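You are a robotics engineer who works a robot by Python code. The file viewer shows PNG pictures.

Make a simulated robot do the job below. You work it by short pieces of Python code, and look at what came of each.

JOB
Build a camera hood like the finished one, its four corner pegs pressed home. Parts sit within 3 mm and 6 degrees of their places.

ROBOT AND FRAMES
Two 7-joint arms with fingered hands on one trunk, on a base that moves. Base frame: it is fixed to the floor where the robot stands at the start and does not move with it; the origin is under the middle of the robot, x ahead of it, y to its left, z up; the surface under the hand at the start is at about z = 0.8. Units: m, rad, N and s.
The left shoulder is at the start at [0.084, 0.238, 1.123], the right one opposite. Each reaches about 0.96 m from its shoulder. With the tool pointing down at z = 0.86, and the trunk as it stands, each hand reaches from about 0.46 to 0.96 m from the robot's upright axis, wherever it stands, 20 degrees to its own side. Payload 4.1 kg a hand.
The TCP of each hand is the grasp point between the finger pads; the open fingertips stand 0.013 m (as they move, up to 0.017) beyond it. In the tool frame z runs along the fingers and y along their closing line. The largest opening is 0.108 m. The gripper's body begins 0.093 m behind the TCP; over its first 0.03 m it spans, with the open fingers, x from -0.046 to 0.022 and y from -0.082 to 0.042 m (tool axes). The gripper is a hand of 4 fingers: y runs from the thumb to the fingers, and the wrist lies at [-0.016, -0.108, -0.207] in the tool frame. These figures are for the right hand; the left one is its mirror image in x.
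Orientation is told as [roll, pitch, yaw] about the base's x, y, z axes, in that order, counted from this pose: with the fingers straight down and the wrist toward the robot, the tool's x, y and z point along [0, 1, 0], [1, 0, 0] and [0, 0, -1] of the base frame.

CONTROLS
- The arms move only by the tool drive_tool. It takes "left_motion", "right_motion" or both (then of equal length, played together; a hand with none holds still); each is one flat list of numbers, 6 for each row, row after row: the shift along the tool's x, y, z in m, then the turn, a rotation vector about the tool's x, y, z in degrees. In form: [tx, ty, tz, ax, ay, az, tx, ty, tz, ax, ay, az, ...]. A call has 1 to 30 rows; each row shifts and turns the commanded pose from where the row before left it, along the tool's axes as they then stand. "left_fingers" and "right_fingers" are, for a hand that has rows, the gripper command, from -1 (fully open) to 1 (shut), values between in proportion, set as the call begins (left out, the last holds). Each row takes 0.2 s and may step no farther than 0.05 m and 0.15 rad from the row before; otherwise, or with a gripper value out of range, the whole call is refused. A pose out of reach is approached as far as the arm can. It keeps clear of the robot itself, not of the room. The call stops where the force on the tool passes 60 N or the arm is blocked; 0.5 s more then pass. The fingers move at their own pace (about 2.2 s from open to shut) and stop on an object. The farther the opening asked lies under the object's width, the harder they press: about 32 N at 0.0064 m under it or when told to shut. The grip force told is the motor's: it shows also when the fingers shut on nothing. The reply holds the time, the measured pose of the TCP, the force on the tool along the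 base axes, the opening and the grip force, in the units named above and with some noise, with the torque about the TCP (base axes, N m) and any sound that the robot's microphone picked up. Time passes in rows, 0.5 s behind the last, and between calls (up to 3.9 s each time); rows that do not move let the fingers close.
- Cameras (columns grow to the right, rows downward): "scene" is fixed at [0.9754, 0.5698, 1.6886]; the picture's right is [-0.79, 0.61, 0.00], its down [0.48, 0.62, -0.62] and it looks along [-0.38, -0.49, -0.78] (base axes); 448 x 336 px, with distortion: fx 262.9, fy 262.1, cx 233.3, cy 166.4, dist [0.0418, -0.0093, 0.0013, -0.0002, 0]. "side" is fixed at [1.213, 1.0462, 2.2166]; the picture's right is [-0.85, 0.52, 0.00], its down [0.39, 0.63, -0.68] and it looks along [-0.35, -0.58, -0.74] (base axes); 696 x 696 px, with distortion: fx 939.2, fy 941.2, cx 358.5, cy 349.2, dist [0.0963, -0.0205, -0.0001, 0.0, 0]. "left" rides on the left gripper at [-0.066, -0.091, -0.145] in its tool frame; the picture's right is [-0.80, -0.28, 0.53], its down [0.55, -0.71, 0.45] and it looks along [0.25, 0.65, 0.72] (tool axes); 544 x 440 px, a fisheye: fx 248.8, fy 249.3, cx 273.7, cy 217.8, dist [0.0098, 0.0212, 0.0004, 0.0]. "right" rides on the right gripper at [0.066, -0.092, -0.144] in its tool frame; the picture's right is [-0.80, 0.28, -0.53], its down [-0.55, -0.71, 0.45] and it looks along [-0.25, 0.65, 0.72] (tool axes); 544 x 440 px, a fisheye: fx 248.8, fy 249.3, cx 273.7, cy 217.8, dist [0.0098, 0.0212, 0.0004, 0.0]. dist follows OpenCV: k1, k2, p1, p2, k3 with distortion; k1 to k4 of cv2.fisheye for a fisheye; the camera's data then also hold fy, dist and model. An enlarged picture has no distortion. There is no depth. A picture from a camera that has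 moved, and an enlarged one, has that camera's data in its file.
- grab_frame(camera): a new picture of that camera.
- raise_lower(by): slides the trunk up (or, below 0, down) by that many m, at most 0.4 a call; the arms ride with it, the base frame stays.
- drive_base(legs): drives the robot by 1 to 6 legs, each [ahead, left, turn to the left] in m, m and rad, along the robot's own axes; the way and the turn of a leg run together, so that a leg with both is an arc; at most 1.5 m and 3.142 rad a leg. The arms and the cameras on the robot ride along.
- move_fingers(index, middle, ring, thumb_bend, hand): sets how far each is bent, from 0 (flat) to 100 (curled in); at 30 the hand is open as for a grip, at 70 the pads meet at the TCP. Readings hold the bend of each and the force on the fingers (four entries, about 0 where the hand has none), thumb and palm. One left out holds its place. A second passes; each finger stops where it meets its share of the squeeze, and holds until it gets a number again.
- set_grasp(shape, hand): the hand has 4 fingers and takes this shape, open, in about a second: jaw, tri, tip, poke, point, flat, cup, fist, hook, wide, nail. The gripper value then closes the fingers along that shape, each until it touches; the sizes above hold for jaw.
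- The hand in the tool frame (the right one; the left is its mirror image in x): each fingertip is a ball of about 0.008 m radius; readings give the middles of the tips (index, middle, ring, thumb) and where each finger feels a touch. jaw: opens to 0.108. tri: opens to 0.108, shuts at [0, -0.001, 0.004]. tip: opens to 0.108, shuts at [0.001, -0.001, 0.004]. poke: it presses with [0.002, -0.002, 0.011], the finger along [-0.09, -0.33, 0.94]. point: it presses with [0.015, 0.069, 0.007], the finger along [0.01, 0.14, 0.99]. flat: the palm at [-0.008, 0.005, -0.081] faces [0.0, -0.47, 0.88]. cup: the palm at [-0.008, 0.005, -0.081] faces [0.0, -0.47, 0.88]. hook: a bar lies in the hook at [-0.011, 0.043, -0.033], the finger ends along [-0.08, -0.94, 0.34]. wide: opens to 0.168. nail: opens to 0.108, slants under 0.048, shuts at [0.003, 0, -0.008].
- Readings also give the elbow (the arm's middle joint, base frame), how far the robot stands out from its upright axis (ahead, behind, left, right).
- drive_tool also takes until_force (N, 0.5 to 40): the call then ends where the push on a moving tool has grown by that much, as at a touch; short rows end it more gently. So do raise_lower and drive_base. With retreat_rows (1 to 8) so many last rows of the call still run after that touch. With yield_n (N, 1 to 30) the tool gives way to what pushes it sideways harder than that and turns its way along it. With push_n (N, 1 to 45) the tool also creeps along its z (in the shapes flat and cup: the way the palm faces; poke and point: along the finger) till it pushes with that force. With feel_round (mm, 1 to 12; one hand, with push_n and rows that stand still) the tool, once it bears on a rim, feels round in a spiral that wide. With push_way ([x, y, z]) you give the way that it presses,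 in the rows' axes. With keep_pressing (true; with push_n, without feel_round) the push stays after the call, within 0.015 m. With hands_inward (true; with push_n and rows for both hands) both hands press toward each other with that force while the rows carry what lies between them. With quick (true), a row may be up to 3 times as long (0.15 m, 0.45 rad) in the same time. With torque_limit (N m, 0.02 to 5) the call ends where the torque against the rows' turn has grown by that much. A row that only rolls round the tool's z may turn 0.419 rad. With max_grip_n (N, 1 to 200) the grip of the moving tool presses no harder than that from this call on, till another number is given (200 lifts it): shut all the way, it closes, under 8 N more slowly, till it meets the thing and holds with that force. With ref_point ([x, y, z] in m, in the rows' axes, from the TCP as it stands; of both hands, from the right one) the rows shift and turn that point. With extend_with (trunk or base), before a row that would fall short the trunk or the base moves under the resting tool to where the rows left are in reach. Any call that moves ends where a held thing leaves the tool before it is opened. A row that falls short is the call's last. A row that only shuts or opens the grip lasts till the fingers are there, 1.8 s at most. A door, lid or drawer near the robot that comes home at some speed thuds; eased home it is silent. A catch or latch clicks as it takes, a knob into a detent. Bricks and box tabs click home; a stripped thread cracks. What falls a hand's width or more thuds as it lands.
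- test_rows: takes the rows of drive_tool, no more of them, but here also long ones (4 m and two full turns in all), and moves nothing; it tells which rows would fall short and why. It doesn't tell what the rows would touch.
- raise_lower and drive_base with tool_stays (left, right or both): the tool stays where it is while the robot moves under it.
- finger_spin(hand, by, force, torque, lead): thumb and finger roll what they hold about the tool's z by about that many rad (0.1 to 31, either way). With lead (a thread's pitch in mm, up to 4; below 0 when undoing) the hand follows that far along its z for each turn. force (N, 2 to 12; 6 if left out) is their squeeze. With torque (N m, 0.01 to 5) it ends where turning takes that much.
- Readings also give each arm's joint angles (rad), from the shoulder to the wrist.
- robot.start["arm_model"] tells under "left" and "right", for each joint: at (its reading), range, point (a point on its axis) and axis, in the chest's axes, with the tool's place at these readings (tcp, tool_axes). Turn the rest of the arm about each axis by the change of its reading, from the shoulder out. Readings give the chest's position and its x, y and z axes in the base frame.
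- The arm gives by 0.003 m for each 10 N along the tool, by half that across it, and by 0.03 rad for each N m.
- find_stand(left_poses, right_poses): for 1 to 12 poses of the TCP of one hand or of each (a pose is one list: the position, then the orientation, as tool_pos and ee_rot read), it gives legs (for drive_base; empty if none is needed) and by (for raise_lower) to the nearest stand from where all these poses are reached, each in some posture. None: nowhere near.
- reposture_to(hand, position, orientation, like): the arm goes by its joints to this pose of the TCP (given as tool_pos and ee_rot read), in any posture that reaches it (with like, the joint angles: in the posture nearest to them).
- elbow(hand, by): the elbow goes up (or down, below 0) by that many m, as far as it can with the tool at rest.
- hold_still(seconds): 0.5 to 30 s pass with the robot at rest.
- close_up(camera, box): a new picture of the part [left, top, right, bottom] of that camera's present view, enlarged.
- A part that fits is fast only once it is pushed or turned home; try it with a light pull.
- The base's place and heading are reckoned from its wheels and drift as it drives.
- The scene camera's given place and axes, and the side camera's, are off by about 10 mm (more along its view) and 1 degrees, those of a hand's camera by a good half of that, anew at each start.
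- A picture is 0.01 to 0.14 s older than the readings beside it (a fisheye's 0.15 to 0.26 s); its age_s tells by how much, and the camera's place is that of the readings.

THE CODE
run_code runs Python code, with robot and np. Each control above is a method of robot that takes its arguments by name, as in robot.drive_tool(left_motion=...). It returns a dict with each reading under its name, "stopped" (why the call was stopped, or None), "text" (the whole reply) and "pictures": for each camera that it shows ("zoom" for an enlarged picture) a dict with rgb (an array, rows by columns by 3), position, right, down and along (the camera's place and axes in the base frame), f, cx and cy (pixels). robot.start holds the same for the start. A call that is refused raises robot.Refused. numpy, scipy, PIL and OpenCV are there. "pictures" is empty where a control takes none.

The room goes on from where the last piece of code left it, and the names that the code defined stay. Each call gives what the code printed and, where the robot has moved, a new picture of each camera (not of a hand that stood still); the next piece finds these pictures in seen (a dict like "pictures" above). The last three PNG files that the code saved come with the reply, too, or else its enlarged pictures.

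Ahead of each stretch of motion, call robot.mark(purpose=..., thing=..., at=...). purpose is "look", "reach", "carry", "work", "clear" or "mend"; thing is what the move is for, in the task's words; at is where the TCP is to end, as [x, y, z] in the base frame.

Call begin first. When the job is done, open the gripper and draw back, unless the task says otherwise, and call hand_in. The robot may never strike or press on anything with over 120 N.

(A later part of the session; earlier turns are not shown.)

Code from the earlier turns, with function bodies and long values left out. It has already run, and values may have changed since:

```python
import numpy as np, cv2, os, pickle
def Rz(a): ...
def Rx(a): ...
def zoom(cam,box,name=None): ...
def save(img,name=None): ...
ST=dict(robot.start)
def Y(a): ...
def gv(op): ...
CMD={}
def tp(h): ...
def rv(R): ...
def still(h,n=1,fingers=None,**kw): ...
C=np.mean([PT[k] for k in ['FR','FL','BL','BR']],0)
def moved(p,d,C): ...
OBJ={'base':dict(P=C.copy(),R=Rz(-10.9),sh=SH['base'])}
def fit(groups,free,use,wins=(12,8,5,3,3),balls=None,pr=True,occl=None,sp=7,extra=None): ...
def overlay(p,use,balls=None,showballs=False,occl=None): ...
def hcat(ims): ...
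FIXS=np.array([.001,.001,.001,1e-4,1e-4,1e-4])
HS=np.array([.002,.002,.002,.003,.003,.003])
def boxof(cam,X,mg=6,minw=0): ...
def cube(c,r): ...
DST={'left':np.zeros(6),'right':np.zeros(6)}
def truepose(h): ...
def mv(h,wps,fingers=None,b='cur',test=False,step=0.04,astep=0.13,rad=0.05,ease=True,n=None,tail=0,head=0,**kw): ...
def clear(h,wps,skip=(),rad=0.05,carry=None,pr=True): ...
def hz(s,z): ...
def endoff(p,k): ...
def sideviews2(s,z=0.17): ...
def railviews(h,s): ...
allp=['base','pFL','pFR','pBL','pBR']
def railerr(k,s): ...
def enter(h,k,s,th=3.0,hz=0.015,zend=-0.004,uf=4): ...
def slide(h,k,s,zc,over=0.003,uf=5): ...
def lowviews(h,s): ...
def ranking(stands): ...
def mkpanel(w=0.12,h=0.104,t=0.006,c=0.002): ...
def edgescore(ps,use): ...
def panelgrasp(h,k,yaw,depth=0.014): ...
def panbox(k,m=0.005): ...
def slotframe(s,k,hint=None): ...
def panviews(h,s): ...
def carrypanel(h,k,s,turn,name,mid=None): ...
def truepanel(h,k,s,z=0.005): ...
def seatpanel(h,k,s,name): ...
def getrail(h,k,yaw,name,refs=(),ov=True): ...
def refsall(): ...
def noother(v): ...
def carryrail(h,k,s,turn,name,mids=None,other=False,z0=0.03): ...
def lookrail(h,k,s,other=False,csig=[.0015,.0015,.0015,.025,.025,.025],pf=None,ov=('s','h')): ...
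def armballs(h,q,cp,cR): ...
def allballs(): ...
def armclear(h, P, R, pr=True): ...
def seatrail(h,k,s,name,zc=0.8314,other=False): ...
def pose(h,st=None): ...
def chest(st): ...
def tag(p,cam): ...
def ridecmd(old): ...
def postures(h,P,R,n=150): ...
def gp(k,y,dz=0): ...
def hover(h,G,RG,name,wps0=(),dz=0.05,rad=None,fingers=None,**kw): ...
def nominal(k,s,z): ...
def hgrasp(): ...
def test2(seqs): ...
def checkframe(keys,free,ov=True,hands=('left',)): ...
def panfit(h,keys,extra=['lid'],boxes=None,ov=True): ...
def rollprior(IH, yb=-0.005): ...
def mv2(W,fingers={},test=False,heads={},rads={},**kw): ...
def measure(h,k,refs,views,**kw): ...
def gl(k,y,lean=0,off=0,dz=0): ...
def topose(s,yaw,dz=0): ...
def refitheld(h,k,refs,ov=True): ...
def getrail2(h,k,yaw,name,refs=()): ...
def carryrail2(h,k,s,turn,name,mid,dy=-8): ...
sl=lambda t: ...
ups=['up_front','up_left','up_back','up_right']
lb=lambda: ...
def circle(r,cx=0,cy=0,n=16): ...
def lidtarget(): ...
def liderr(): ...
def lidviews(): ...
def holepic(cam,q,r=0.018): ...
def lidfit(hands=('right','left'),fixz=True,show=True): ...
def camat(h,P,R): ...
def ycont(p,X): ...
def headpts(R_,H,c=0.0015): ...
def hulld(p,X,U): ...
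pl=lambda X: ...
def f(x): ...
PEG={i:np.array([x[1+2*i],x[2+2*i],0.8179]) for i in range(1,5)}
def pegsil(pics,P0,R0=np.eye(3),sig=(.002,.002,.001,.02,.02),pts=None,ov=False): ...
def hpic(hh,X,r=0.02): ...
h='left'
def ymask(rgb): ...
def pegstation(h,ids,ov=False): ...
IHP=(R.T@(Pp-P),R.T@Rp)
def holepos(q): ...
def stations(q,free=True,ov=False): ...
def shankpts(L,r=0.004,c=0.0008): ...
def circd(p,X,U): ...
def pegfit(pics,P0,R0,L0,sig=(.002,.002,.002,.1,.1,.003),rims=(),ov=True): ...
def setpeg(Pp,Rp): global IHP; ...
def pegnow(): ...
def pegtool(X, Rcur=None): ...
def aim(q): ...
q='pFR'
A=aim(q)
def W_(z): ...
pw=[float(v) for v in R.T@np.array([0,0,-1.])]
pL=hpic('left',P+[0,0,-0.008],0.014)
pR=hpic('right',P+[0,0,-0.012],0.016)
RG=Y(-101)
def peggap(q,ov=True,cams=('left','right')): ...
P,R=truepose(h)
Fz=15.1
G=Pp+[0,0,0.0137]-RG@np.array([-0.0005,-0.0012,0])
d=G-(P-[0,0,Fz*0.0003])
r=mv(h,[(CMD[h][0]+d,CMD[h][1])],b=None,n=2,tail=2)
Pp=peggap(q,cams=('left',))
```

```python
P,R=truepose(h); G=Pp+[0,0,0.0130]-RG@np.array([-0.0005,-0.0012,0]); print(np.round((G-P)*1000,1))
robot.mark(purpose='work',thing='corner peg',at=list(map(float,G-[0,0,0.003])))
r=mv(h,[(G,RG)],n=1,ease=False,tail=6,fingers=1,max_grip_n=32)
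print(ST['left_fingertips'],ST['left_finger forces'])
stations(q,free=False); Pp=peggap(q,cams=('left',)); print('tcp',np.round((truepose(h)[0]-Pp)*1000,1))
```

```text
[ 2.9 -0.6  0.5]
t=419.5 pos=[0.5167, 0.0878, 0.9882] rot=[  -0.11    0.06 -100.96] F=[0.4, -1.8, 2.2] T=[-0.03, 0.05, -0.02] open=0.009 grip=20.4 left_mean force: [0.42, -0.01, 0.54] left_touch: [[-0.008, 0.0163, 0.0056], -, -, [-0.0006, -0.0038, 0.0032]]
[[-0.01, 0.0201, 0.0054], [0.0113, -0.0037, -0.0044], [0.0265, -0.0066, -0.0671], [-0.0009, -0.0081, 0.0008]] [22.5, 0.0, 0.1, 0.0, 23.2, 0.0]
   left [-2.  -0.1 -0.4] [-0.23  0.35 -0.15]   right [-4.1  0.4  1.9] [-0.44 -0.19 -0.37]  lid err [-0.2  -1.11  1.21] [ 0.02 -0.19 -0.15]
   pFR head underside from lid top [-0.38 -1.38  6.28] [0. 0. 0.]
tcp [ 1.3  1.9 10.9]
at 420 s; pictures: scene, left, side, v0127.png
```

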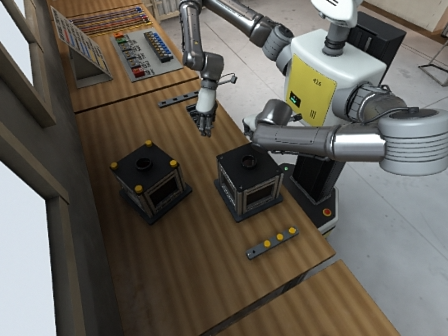

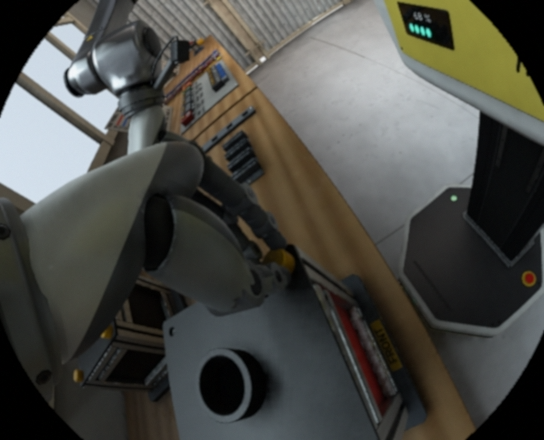

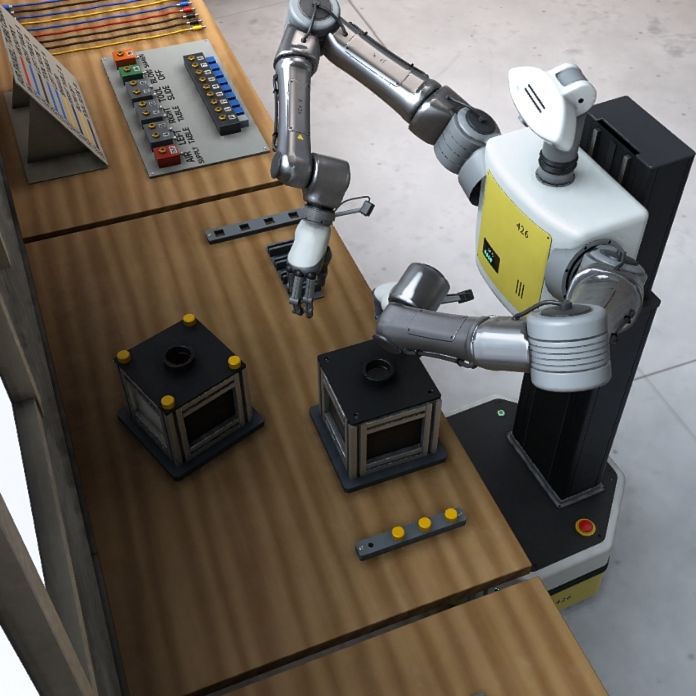

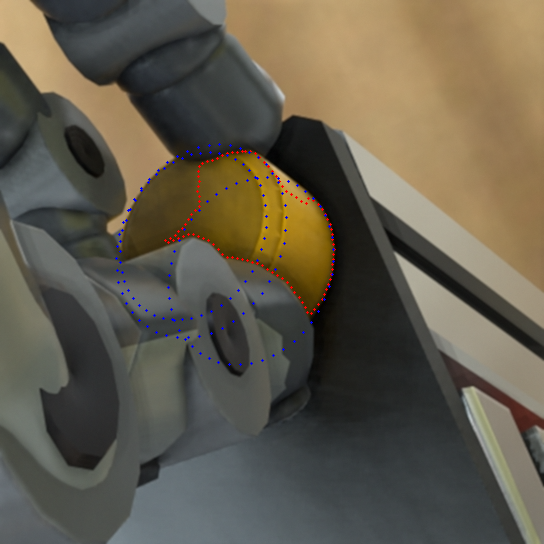

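```python
al=np.vstack([cube(OBJ['base']['P']+[0,0,0.155],[.1,.1,.025]),cube(OBJ['base']['P'],[.1,.1,0])])
B=allballs(); p1=zoom('side',boxof('side',al)); DST['right']=np.array([-.0014,-.001,0,-.002,-.001,-.002]); p2=moved(zoom('right',boxof('right',al)),DST['right'],tp('right')[0])
save(hcat([overlay(p1,['lid']+allp,B),overlay(p2,['lid']+allp,B),hpic('right',A,0.025)['rgb']]))
```

```text
at 420 s; pictures: v0128.png
```

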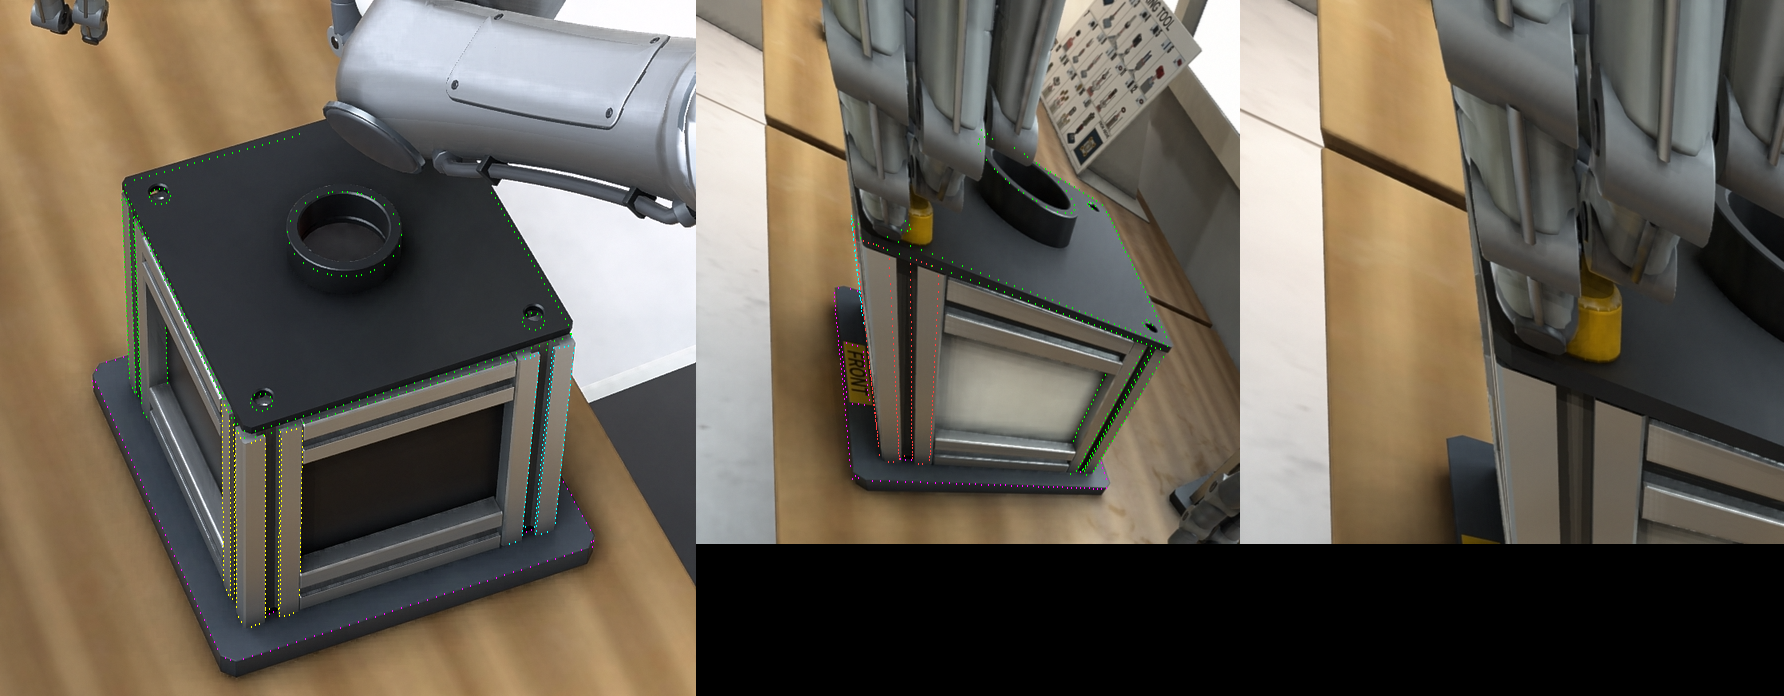

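```python
def framefit(ov=True,wins=(14,10,6,4,3),hands=('left','right'),pr=True,ps_=np.array([.0004,.0004,.0002,.025,.025,.02])):
    B=allballs(); top=cube(OBJ['base']['P']+[0,0,0.14],[.088,.088,.025]); al=np.vstack([top,cube(OBJ['base']['P'],[.1,.1,0])])
    g={'s':([zoom('side',boxof('side',al,minw=116))],C,FIXS*np.array([.3,.3,.3,1,1,1])),'c':([zoom('scene',boxof('scene',al))],C,FIXS*0.3,np.array([-.001,-.0003,0,0,0,0]))}
    for hh in hands: g['cam'+hh]=([zoom(hh,boxof(hh,al))],tp(hh)[0],HS*np.array([1,1,1,.5,.5,.5]),DST[hh])
    fr={'lid':np.array([.004,.004,.0003,.004,.004,.03]),**{q_:ps_ for q_ in allp[1:]},**{q_:np.array([.002,.002,.0005,.01,.004,.015]) for q_ in ups}}
    ps,res=fit(g,fr,refsall()+['lid'],wins=wins,balls=B,pr=False,sp=9)
    for hh in hands: DST[hh]=res['cam'+hh]; print('  ',hh,np.round(DST[hh][:3]*1000,1),np.round(np.degrees(DST[hh][3:]),2))
    Rb_=OBJ['base']['R']; O=OBJ['base']['P']
    if pr:
        for q_ in allp[1:]: print('  ',q_,'top',np.round(Rb_.T@(OBJ[q_]['P']+OBJ[q_]['R'][:,2]*0.149-O)*1000,1),'hole',np.round(Rb_.T@(holepos(q_)[0]-O)*1000,1))
        for q_ in ups+['lid']: print('  ',q_,np.round(Rb_.T@(OBJ[q_]['P']-O)*1000,1),end='')
        print(np.round(rv(Rb_.T@OBJ['lid']['R']),2))
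    if ov: save(hcat([overlay(ps[c_][0],['lid']+allp,B) for c_ in ps if c_!='c']))
    return ps
SAVED={k_:(OBJ[k_]['P'].copy(),OBJ[k_]['R'].copy()) for k_ in OBJ}
OBJ['lid']['P']=OBJ['lid']['P']+[-0.001,-0.003,0]
c_=OBJ['pFR']['P']+[0,0,0.0]; OBJ['pFR']['R']=Rx(1.6)@OBJ['pFR']['R']
DST['left']=np.array([-.0017,-.0012,-.0004,0,0,-.001])
ps=framefit()
```

```text
left [-3.3 -1.  -1.4] [-0.03  0.02 -0.01]
   right [-1.7  0.1 -0.9] [-0.05 -0.    0.  ]
   pFL top [-70.3  71.5 149.6] hole [-72.2  64.7 154.2]
   pFR top [-69.9 -74.5 149. ] hole [-70.3 -75.3 154.5]
   pBL top [ 69.4  68.8 149.2] hole [ 67.8  66.6 154.4]
   pBR top [ 70.2 -70.  149.3] hole [ 69.7 -73.4 154.8]
   up_front [-71.2   0.5 133.6]   up_left [  0.6  70.9 134. ]   up_back [ 71.4   0.5 133.5]   up_right [ -0.4 -72.3 133.3]   lid [ -1.2  -4.4 154.5][-0.16 -0.11  0.77]
at 420 s; pictures: v0129.png
```

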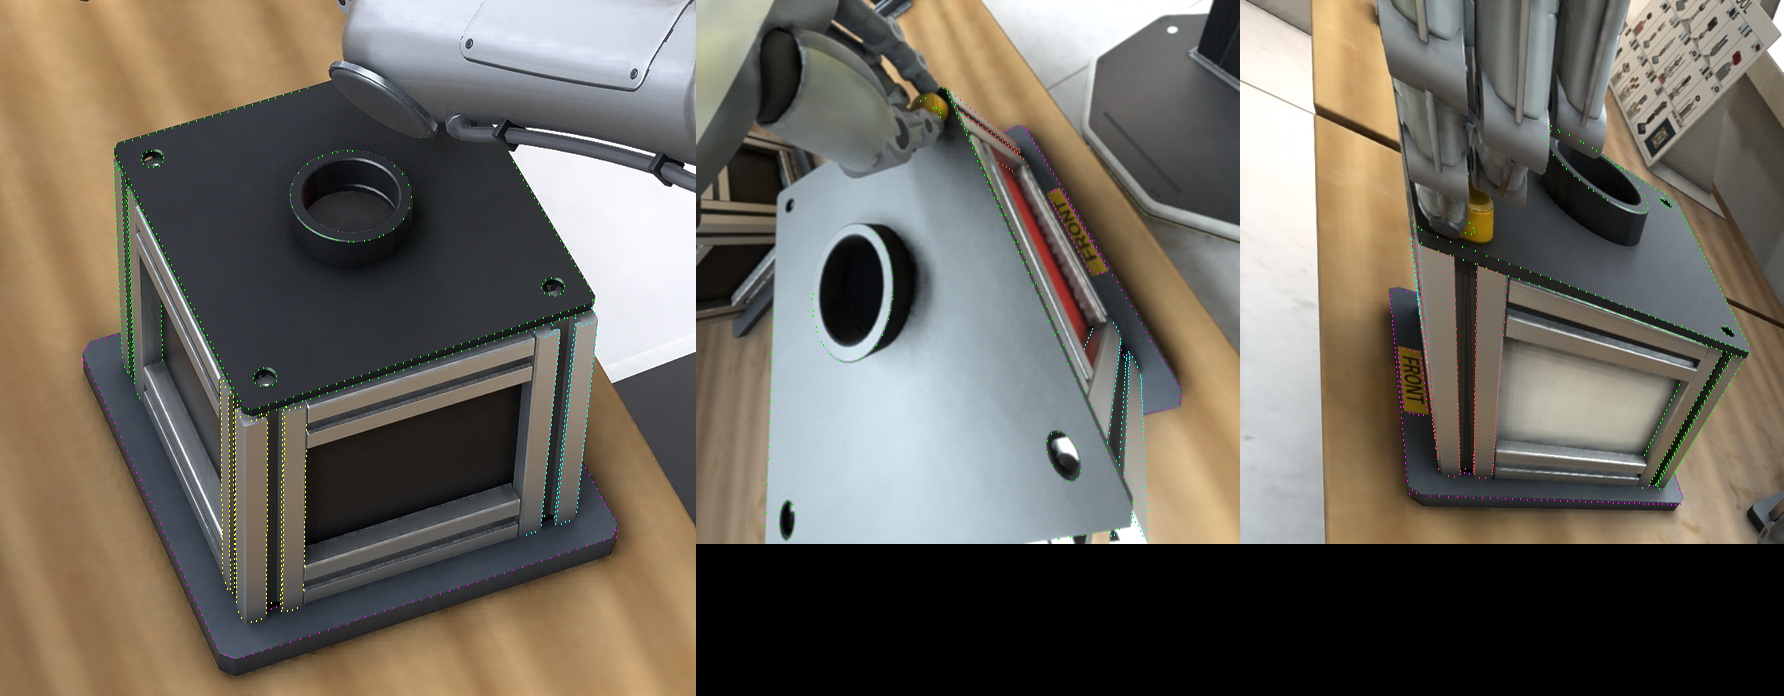

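```python
d=OBJ['base']['R']@np.array([-0.0002,0.0046,0]); P,R=truepose(h)
robot.mark(purpose='mend',thing='corner peg',at=list(map(float,P+d)))
r=mv(h,[(CMD[h][0]+d,CMD[h][1])],b=None,step=0.0016,ease=False,tail=2,until_force=8)
OBJ['lid']['P']=OBJ['lid']['P']+d*0.7; OBJ['pFR']['R']=Rx(-1.4)@OBJ['pFR']['R']; OBJ['lid']['R']=Rz(-0.7)@OBJ['lid']['R']
ps=framefit()
```

```text
t=421.2 pos=[0.515, 0.0917, 0.989] rot=[  -0.29    0.06 -101.07] F=[-3.1, 1.7, 3.3] T=[-0.01, 0.03, -0.01] open=0.0 grip=32.6 stopped in row 4 (left hand): the force on the tool changed by as much as was asked; the commanded pose now lies on the row's line, as far along as th
   left [-2.7 -1.2 -1.6] [ 0.01  0.04 -0.01]
   right [-1.4  1.7 -2.6] [-0.07  0.01  0.  ]
   pFL top [-67.5  69.4 149.6] hole [-64.   67.3 154.1]
   pFR top [-70.1 -66.7 149.1] hole [-63.5 -72.7 154.5]
   pBL top [ 74.5  70.3 149.1] hole [ 76.   67.7 154.8]
   pBR top [ 73.3 -74.3 149.2] hole [ 76.5 -72.2 155.3]
   up_front [-67.    1.2 133.7]   up_left [  3.4  70.8 133.9]   up_back [ 72.6   0.4 133.5]   up_right [ -3.3 -74.  133. ]   lid [  6.2  -2.5 154.7][-0.17 -0.29  0.2 ]
at 421 s; pictures: scene, left, side, v0130.png
```

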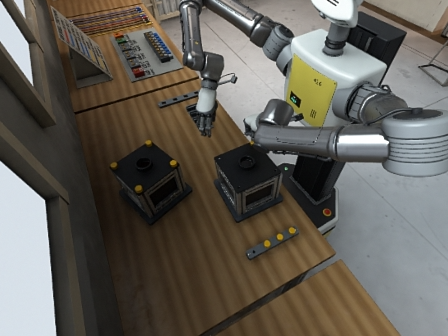

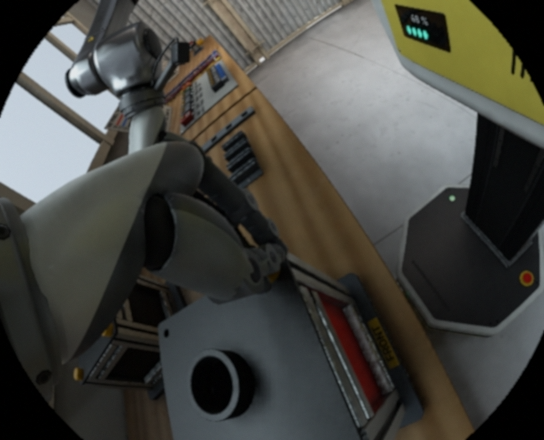

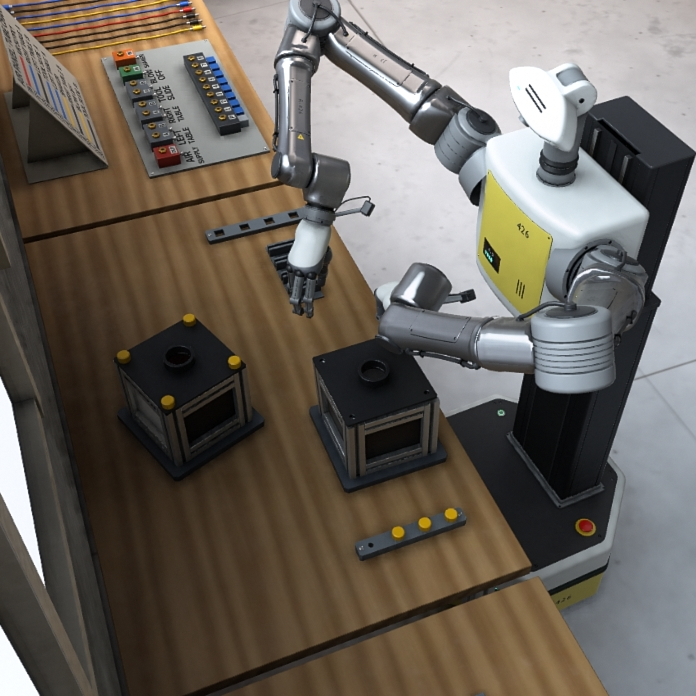

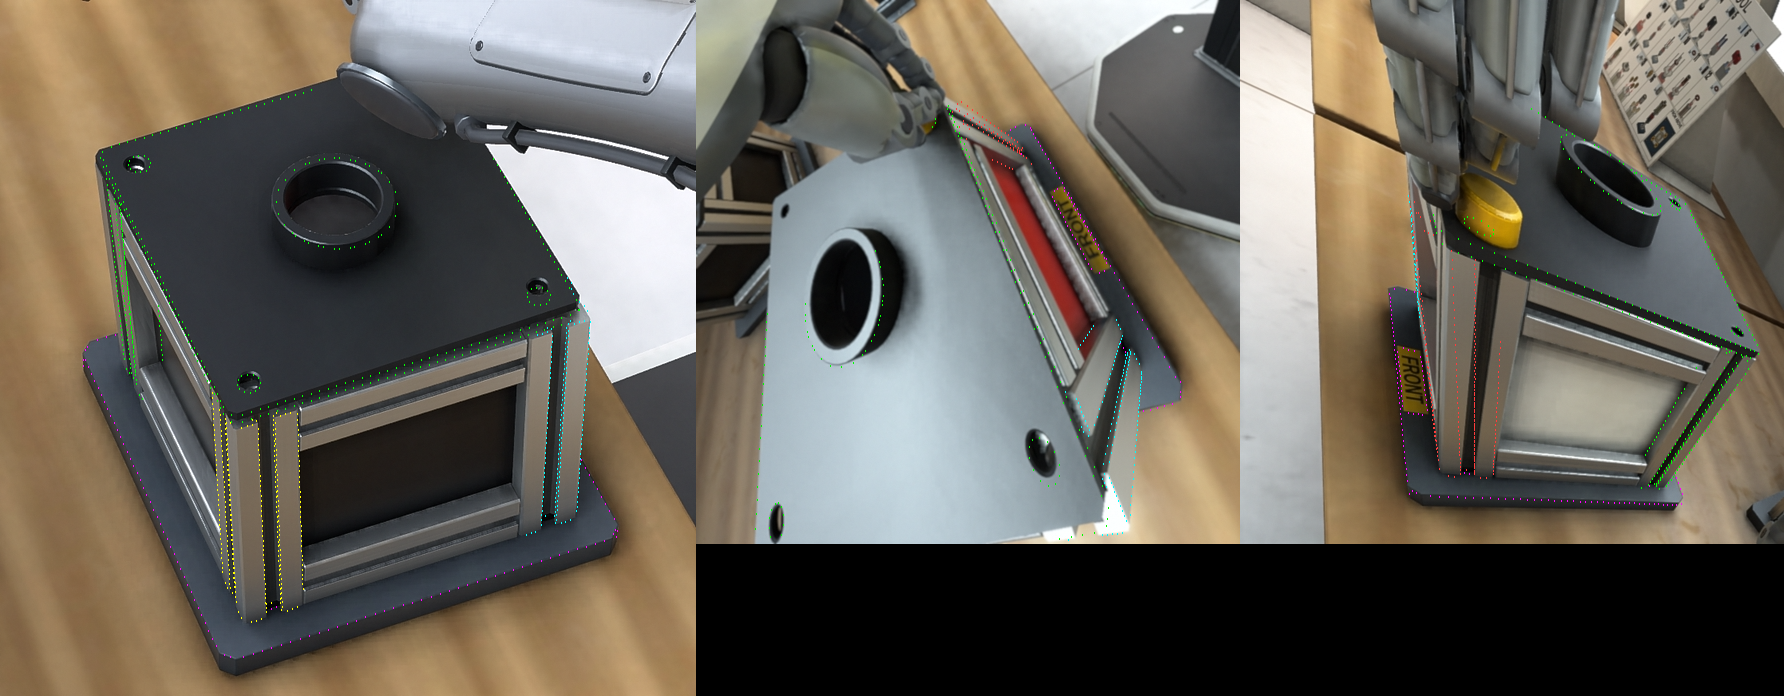

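```python
P,R=truepose(h); print(ST['left_fingertips'],ST.get('left_touch'))
d=np.array([-0.005,0,0.024])
robot.mark(purpose='mend',thing='corner peg',at=list(map(float,P+d)))
r=mv(h,[(CMD[h][0]+[-0.005,0,0.008],CMD[h][1]),(CMD[h][0]+d,CMD[h][1])],b=None,step=0.006,rad=0.002,ease=False,tail=1)
DST['right']=np.array([-.0014,-.001,0,-.002,-.001,-.002])
B=allballs(); p1=zoom('side',boxof('side',al)); p2=moved(zoom('right',boxof('right',al)),DST['right'],tp('right')[0]); p3=moved(zoom('left',boxof('left',al)),DST['left'],tp('left')[0])
CUR={k_:(OBJ[k_]['P'].copy(),OBJ[k_]['R'].copy()) for k_ in OBJ}
for k_ in SAVED: OBJ[k_]['P'],OBJ[k_]['R']=SAVED[k_][0].copy(),SAVED[k_][1].copy()
save(hcat([overlay(p,['lid']+allp,B) for p in (p1,p2,p3)]))
```

```text
[[-0.0057, 0.0119, 0.0047], [0.0108, -0.0097, -0.0059], [0.0274, -0.0056, -0.0699], [-0.0041, 0.0057, -0.0029]] [[-0.008, 0.0163, 0.0056], None, None, [-0.0006, -0.0038, 0.0032]]
t=423.0 pos=[0.5122, 0.0906, 1.0134] rot=[  -0.06    0.17 -101.01] F=[0.7, 0.0, 0.0] T=[0.01, 0.02, 0.01] open=0.0 grip=31.8
at 423 s; pictures: scene, left, side, v0131.png
```

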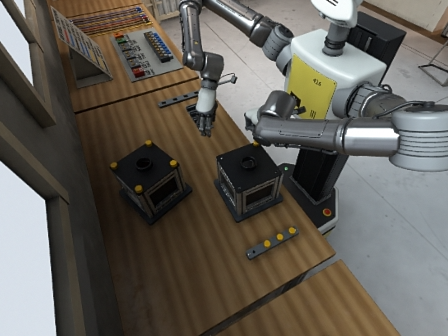

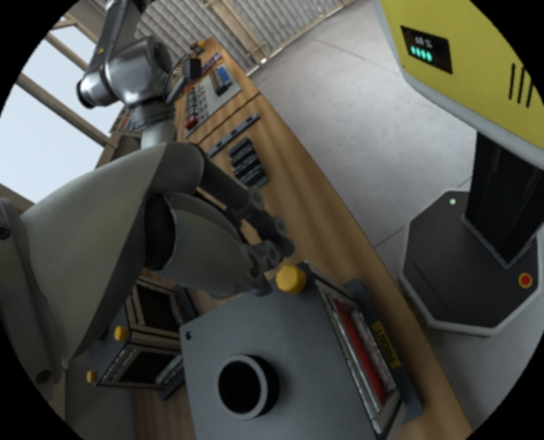

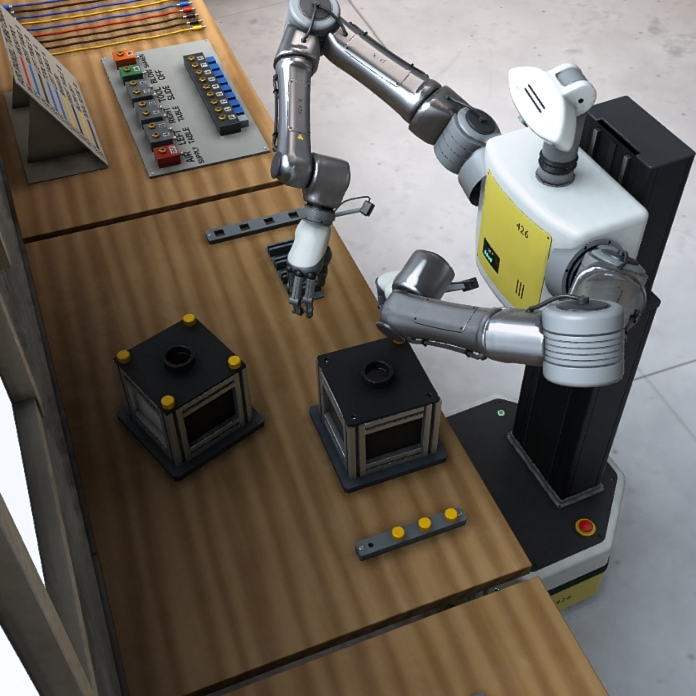

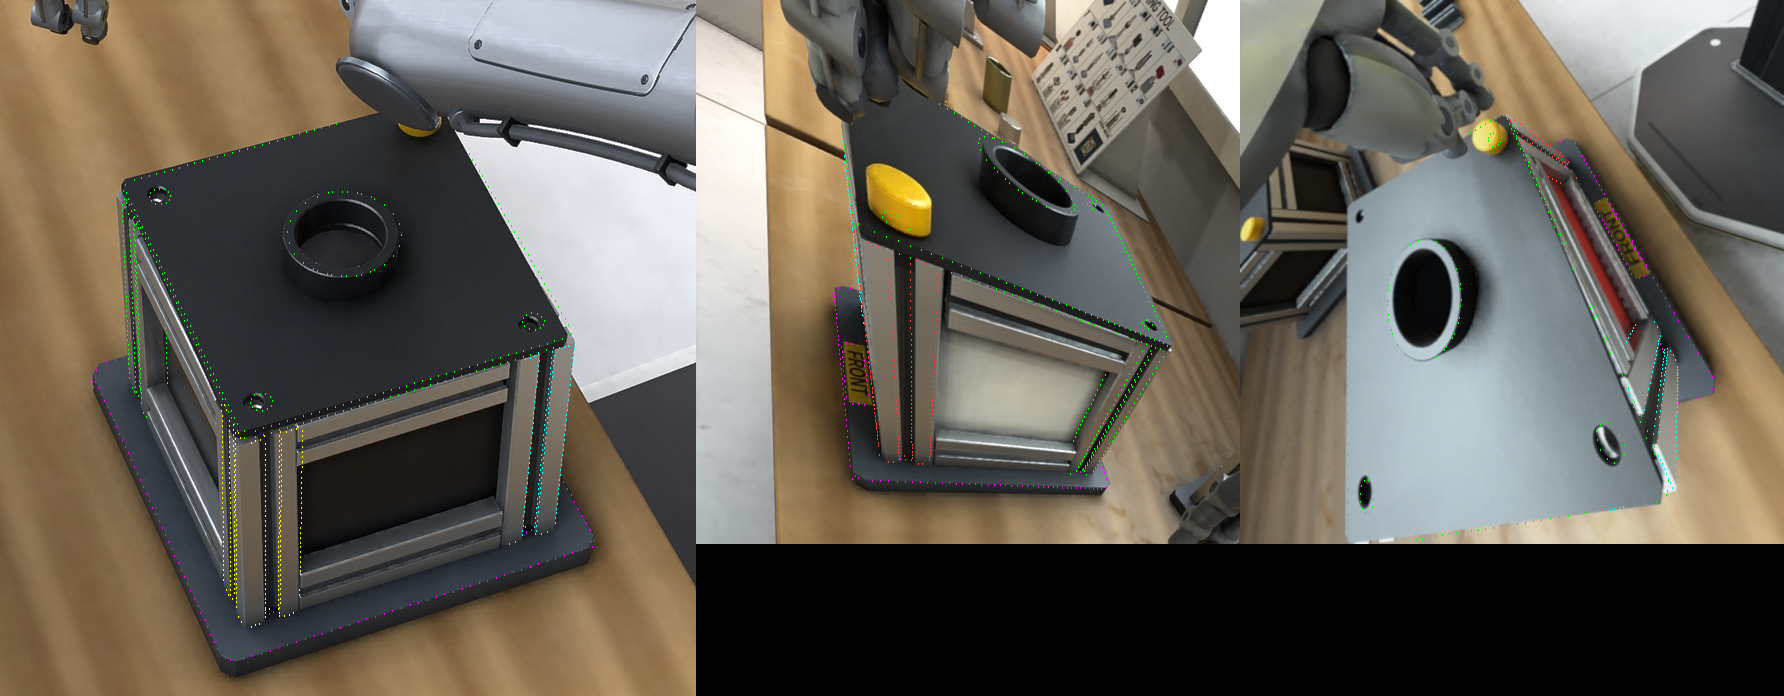

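```python
OBJ['lid']['P']=OBJ['lid']['P']+[0.0015,0,0]
ps=framefit(wins=(12,8,5,3,3))
Pp=peggap('pFR',cams=('left','right'))
```

```text
left [-2.2 -1.4 -0.6] [-0.02  0.03  0.01]
   right [-1.7  0.1 -1.1] [-0.07  0.03 -0.03]
   pFL top [-70.8  70.1 149.6] hole [-67.1  70.3 153.9]
   pFR top [-69.9 -70.4 149.1] hole [-69.7 -69.6 154. ]
   pBL top [ 72.7  68.2 149.2] hole [ 72.8  67.8 154.6]
   pBR top [ 73.1 -70.  149.3] hole [ 70.3 -72.2 154.7]
   up_front [-68.8   0.8 133.6]   up_left [  3.1  70.7 133.9]   up_back [ 68.9   1.  133.5]   up_right [  0.  -69.7 133.5]   lid [  1.6  -0.9 154.3][-0.03 -0.3  -1.04]
   pFR head underside from lid top [ 0.07 -0.25  1.28] [1.1 0.1 0. ]
at 423 s; pictures: v0132.png, v0133.png
```

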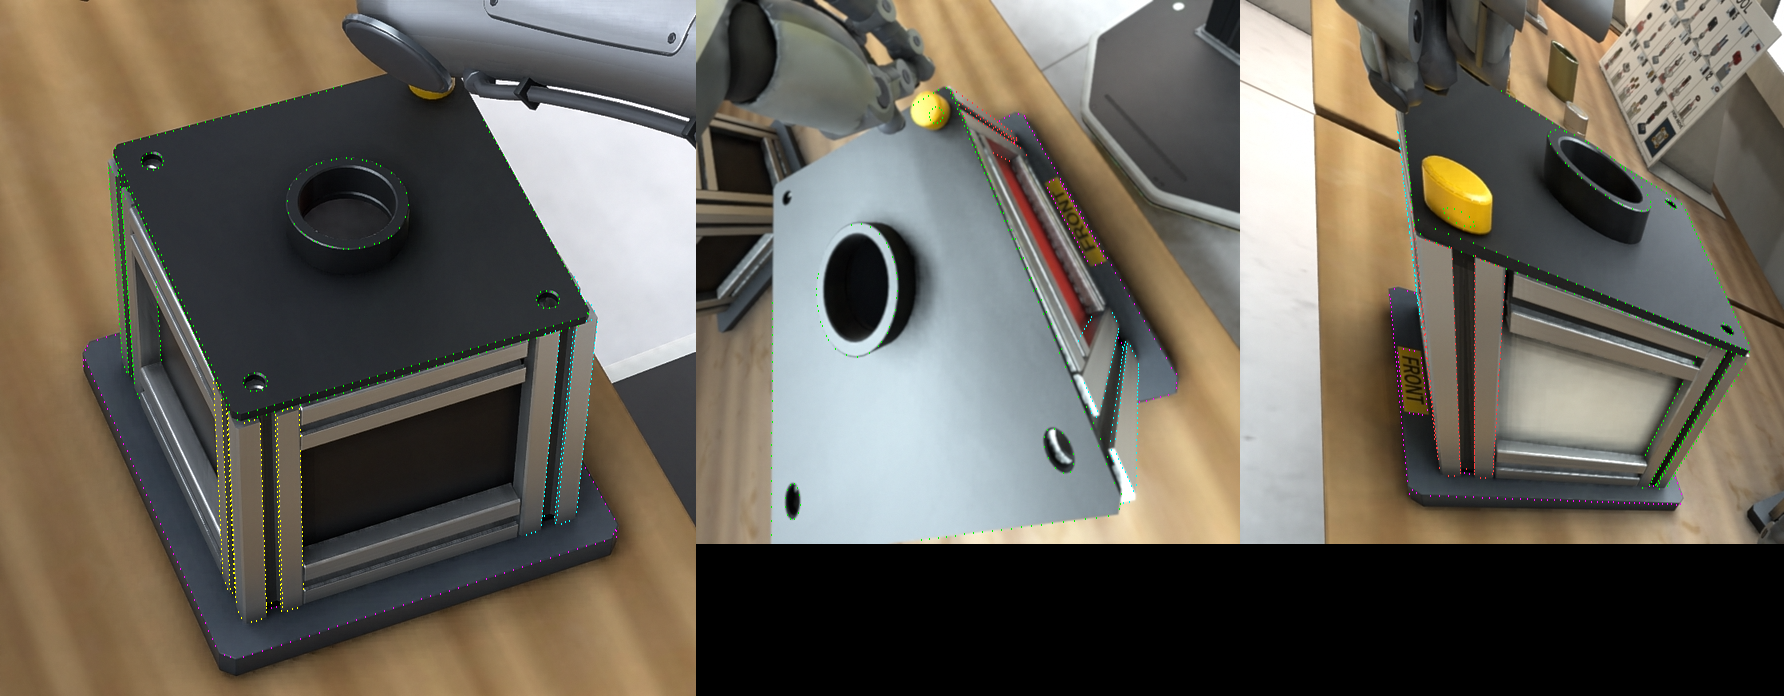

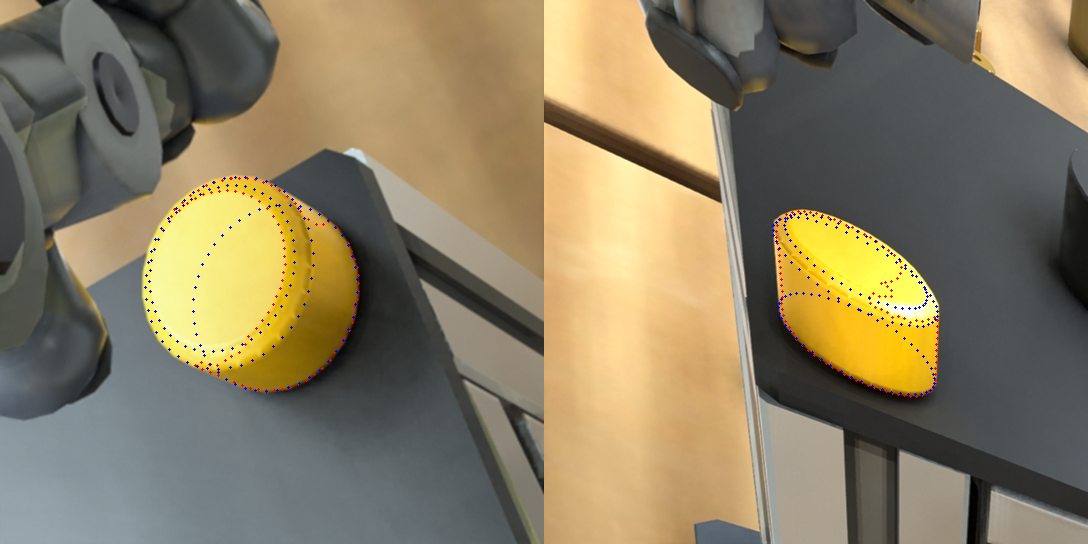

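```python
PO=np.array([-0.0003,-0.0014,0]); RG=Y(-101)
def gopeg(i,ids,first):
    h='left'; G=PEG[i]+[0,0,0.0115]-RG@PO
    wps=first+[(G+[0,0,0.10],RG),(G+[0,0,0.035],RG)]; rad=[0.02]*(len(first)-1)+[0.05,0.05]
    c=clear(h,wps,rad=rad); assert c>0.001 and mv(h,wps,rad=rad,test=True)
    robot.mark(purpose='reach',thing='corner peg',at=list(map(float,G)))
    r=mv(h,wps,rad=rad,fingers=gv(0.032),tail=1); assert not r['stopped']
    DST[h]=np.array([-.0018,-.0008,0,0,0,0])
    return G
P,R=truepose(h)
G=gopeg(3,[3,2,1],[(np.array([0.60,0.20,1.035]),RG),(np.array([0.675,0.32,1.0]),RG)])
pegstation(h,[3,2,1],ov=True); print('to go',np.round((G-truepose(h)[0])*1000,1),ST['left_fingertips'])
```

```text
clearance pegbar:20(@42/24) lid:27(@9/24) pFR:34(@0/24) up_front:38(@1/24)
13 rows: every row is in reach
t=426.8 pos=[0.6889, 0.353, 0.8619] rot=[  -0.06    0.17 -101.01] F=[-0.2, -0.1, -0.5] T=[-0.03, -0.01, -0.01] open=0.0312 grip=0.0
  station [-1.  -1.9 -1.9] [ 0.   -0.   -0.05] sd [0.12 0.18 0.24]
to go [  0.5  -0.1 -30.6] [[-0.009, 0.0242, 0.0043], [0.0095, 0.0236, 0.004], [0.027, -0.0075, -0.0601], [0.002, -0.0247, 0.0028]]
at 427 s; pictures: scene, left, side, v0134.png
```

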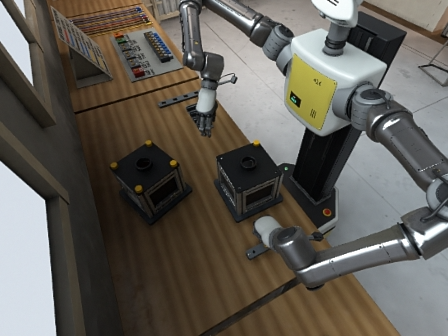

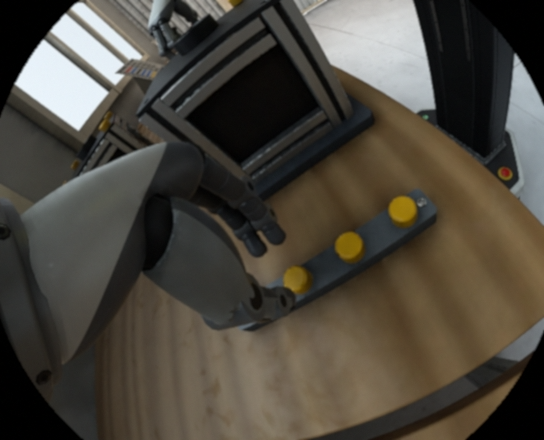

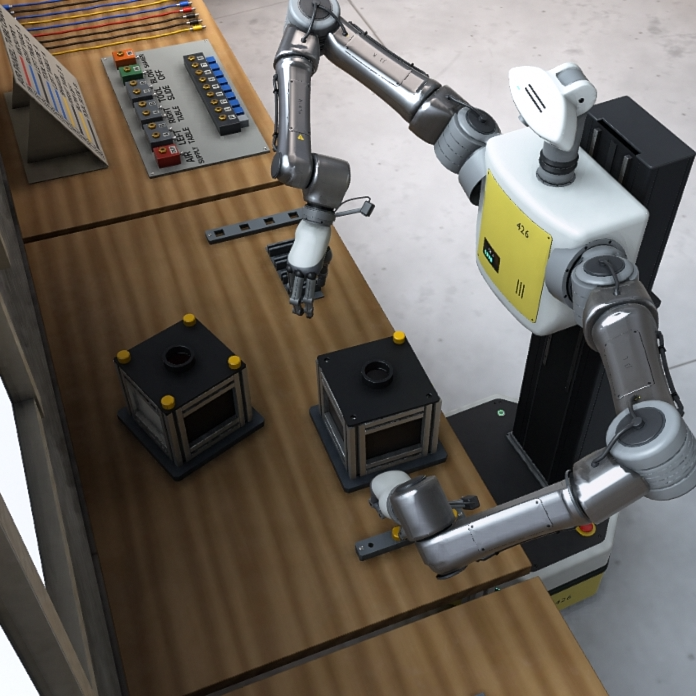

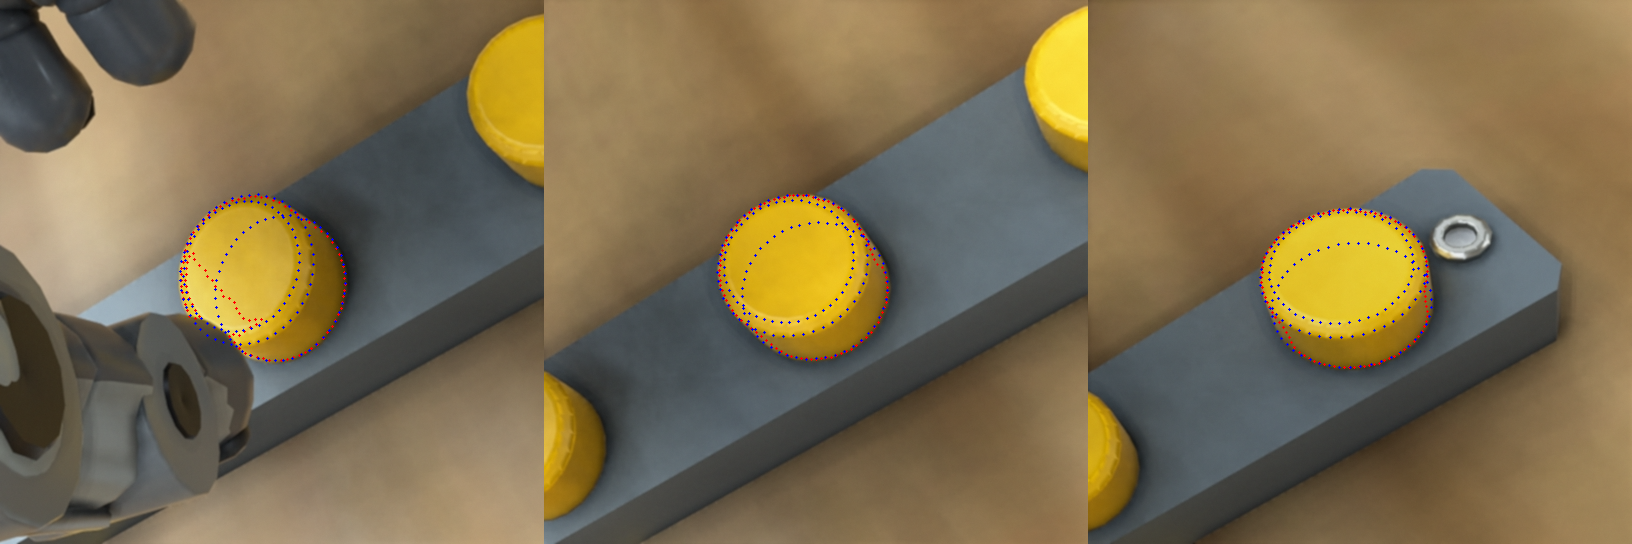

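```python
def grippeg(i,ids,G,force=15):
    h='left'
    r=mv(h,[(G-[0,0,0.0003],RG)],step=0.014,tail=1)
    pegstation(h,ids); off=G-truepose(h)[0]; print('  off',np.round(off*1000,1))
    assert -0.0013<off[2]<0.003 and np.abs(off[:2]).max()<0.0025
    still(h,5,fingers=1,max_grip_n=force); print(ST['left_fingertips'],ST['left_finger forces'])
    Pp,Rp=pegsil([hpic(h,PEG[i]+[0,0,.006])],PEG[i],sig=(.001,.001,.0005,.02,.02),ov=True); setpeg(Pp,Rp); print(IHP[0])
grippeg(3,[3,2,1],G)
```

```text
t=427.9 pos=[0.6902, 0.3505, 0.8298] rot=[  -0.17    0.06 -101.01] F=[-0.7, 0.5, -0.4] T=[0.03, -0.01, -0.02] open=0.0312 grip=0.2
  station [-2.  -0.9  2. ] [ 0.01 -0.01 -0.16] sd [0.07 0.15 0.2 ]
  off [ 0.2  1.5 -2.4]
Traceback (most recent call last):
  File "code170", line 8, in <module>
    grippeg(3,[3,2,1],G)
    ~~~~~~~^^^^^^^^^^^^^
  File "code170", line 5, in grippeg
    assert -0.0013<off[2]<0.003 and np.abs(off[:2]).max()<0.0025
           ^^^^^^^^^^^^^^^^^^^^^^^^^^^^^^^^^^^^^^^^^^^^^^^^^^^^^
AssertionError
at 428 s; pictures: scene, left, side, 2954_zoom.png, 2956_zoom.png, 2958_zoom.png
```

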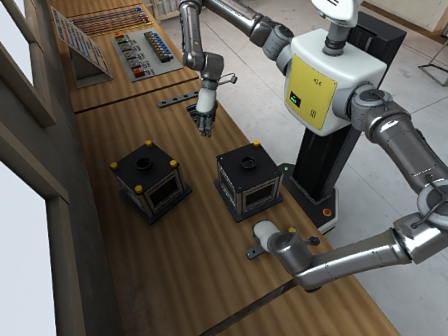

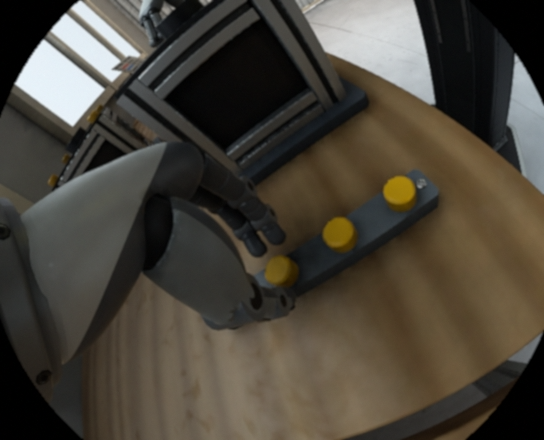

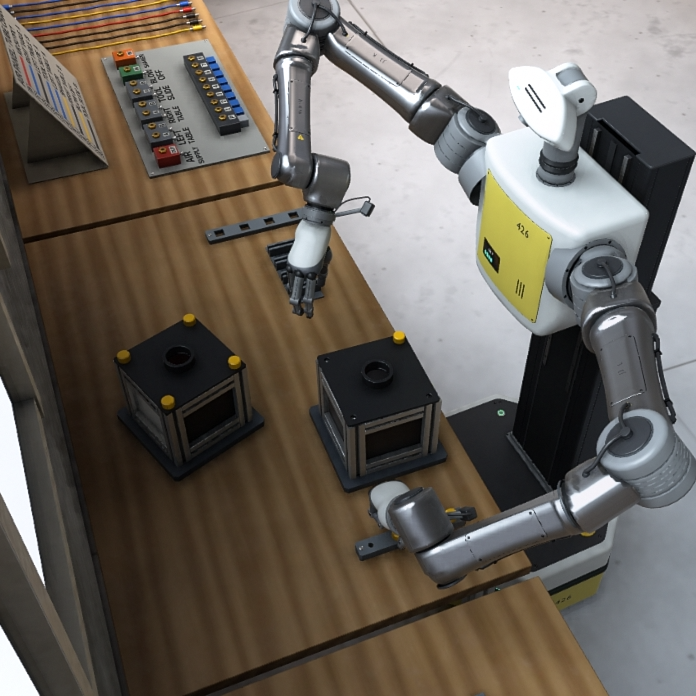

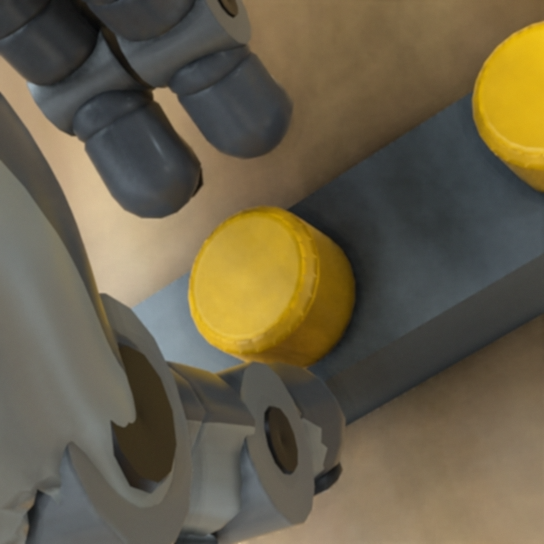

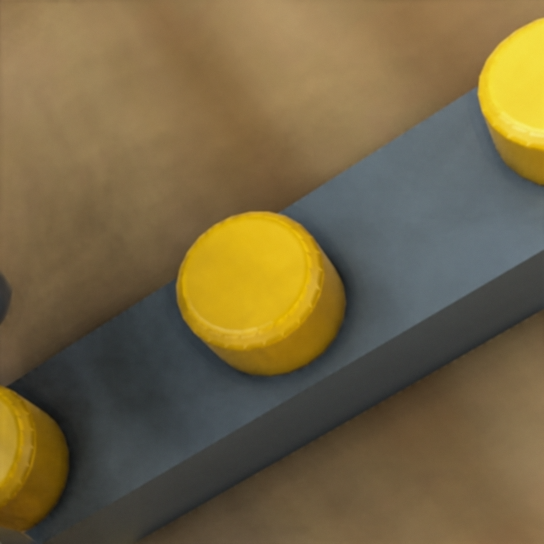

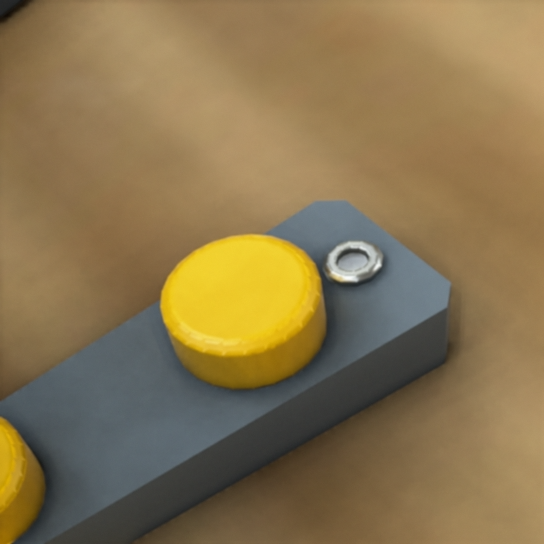

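```python
def closepeg(i,ids,G,force=15):
    h='left'; off=G-truepose(h)[0]
    r=mv(h,[(CMD[h][0]+off*0.9,CMD[h][1])],b=None,n=1,ease=False,tail=6,fingers=1,max_grip_n=force); print(ST['left_fingertips'],ST['left_finger forces'])
    if ids: pegstation(h,ids)
    Pp,Rp=pegsil([hpic(h,PEG[i]+[0,0,.006])],PEG[i],sig=(.001,.001,.0005,.02,.02),ov=True); setpeg(Pp,Rp); print(IHP[0])
closepeg(3,[2,1],G)
```

```text
t=429.8 pos=[0.6898, 0.3521, 0.8285] rot=[  -0.06    0.17 -101.07] F=[0.6, -1.0, 1.0] T=[-0.04, 0.0, -0.01] open=0.0143 grip=15.3 left_mean force: [0.5, -0.3, 1.0] left_touch: [[-0.0078, 0.0088, 0.0038], [0.005, 0.0129, 0.0125], -, [-0.0013, -0.0114, 0.0026]]
[[-0.0097, 0.0138, 0.004], [0.0092, 0.0157, 0.0038], [0.0271, -0.0066, -0.0682], [-0.0006, -0.0157, 0.0029]] [7.2, 7.0, 0.1, 0.0, 13.9, 0.0]
  station [-1.1 -1.1 -0.6] [0.01 0.01 0.01] sd [0.1  0.26 0.38]
[-0.0005  0.0001  0.0094]
at 430 s; pictures: scene, left, side, v0135.png
```

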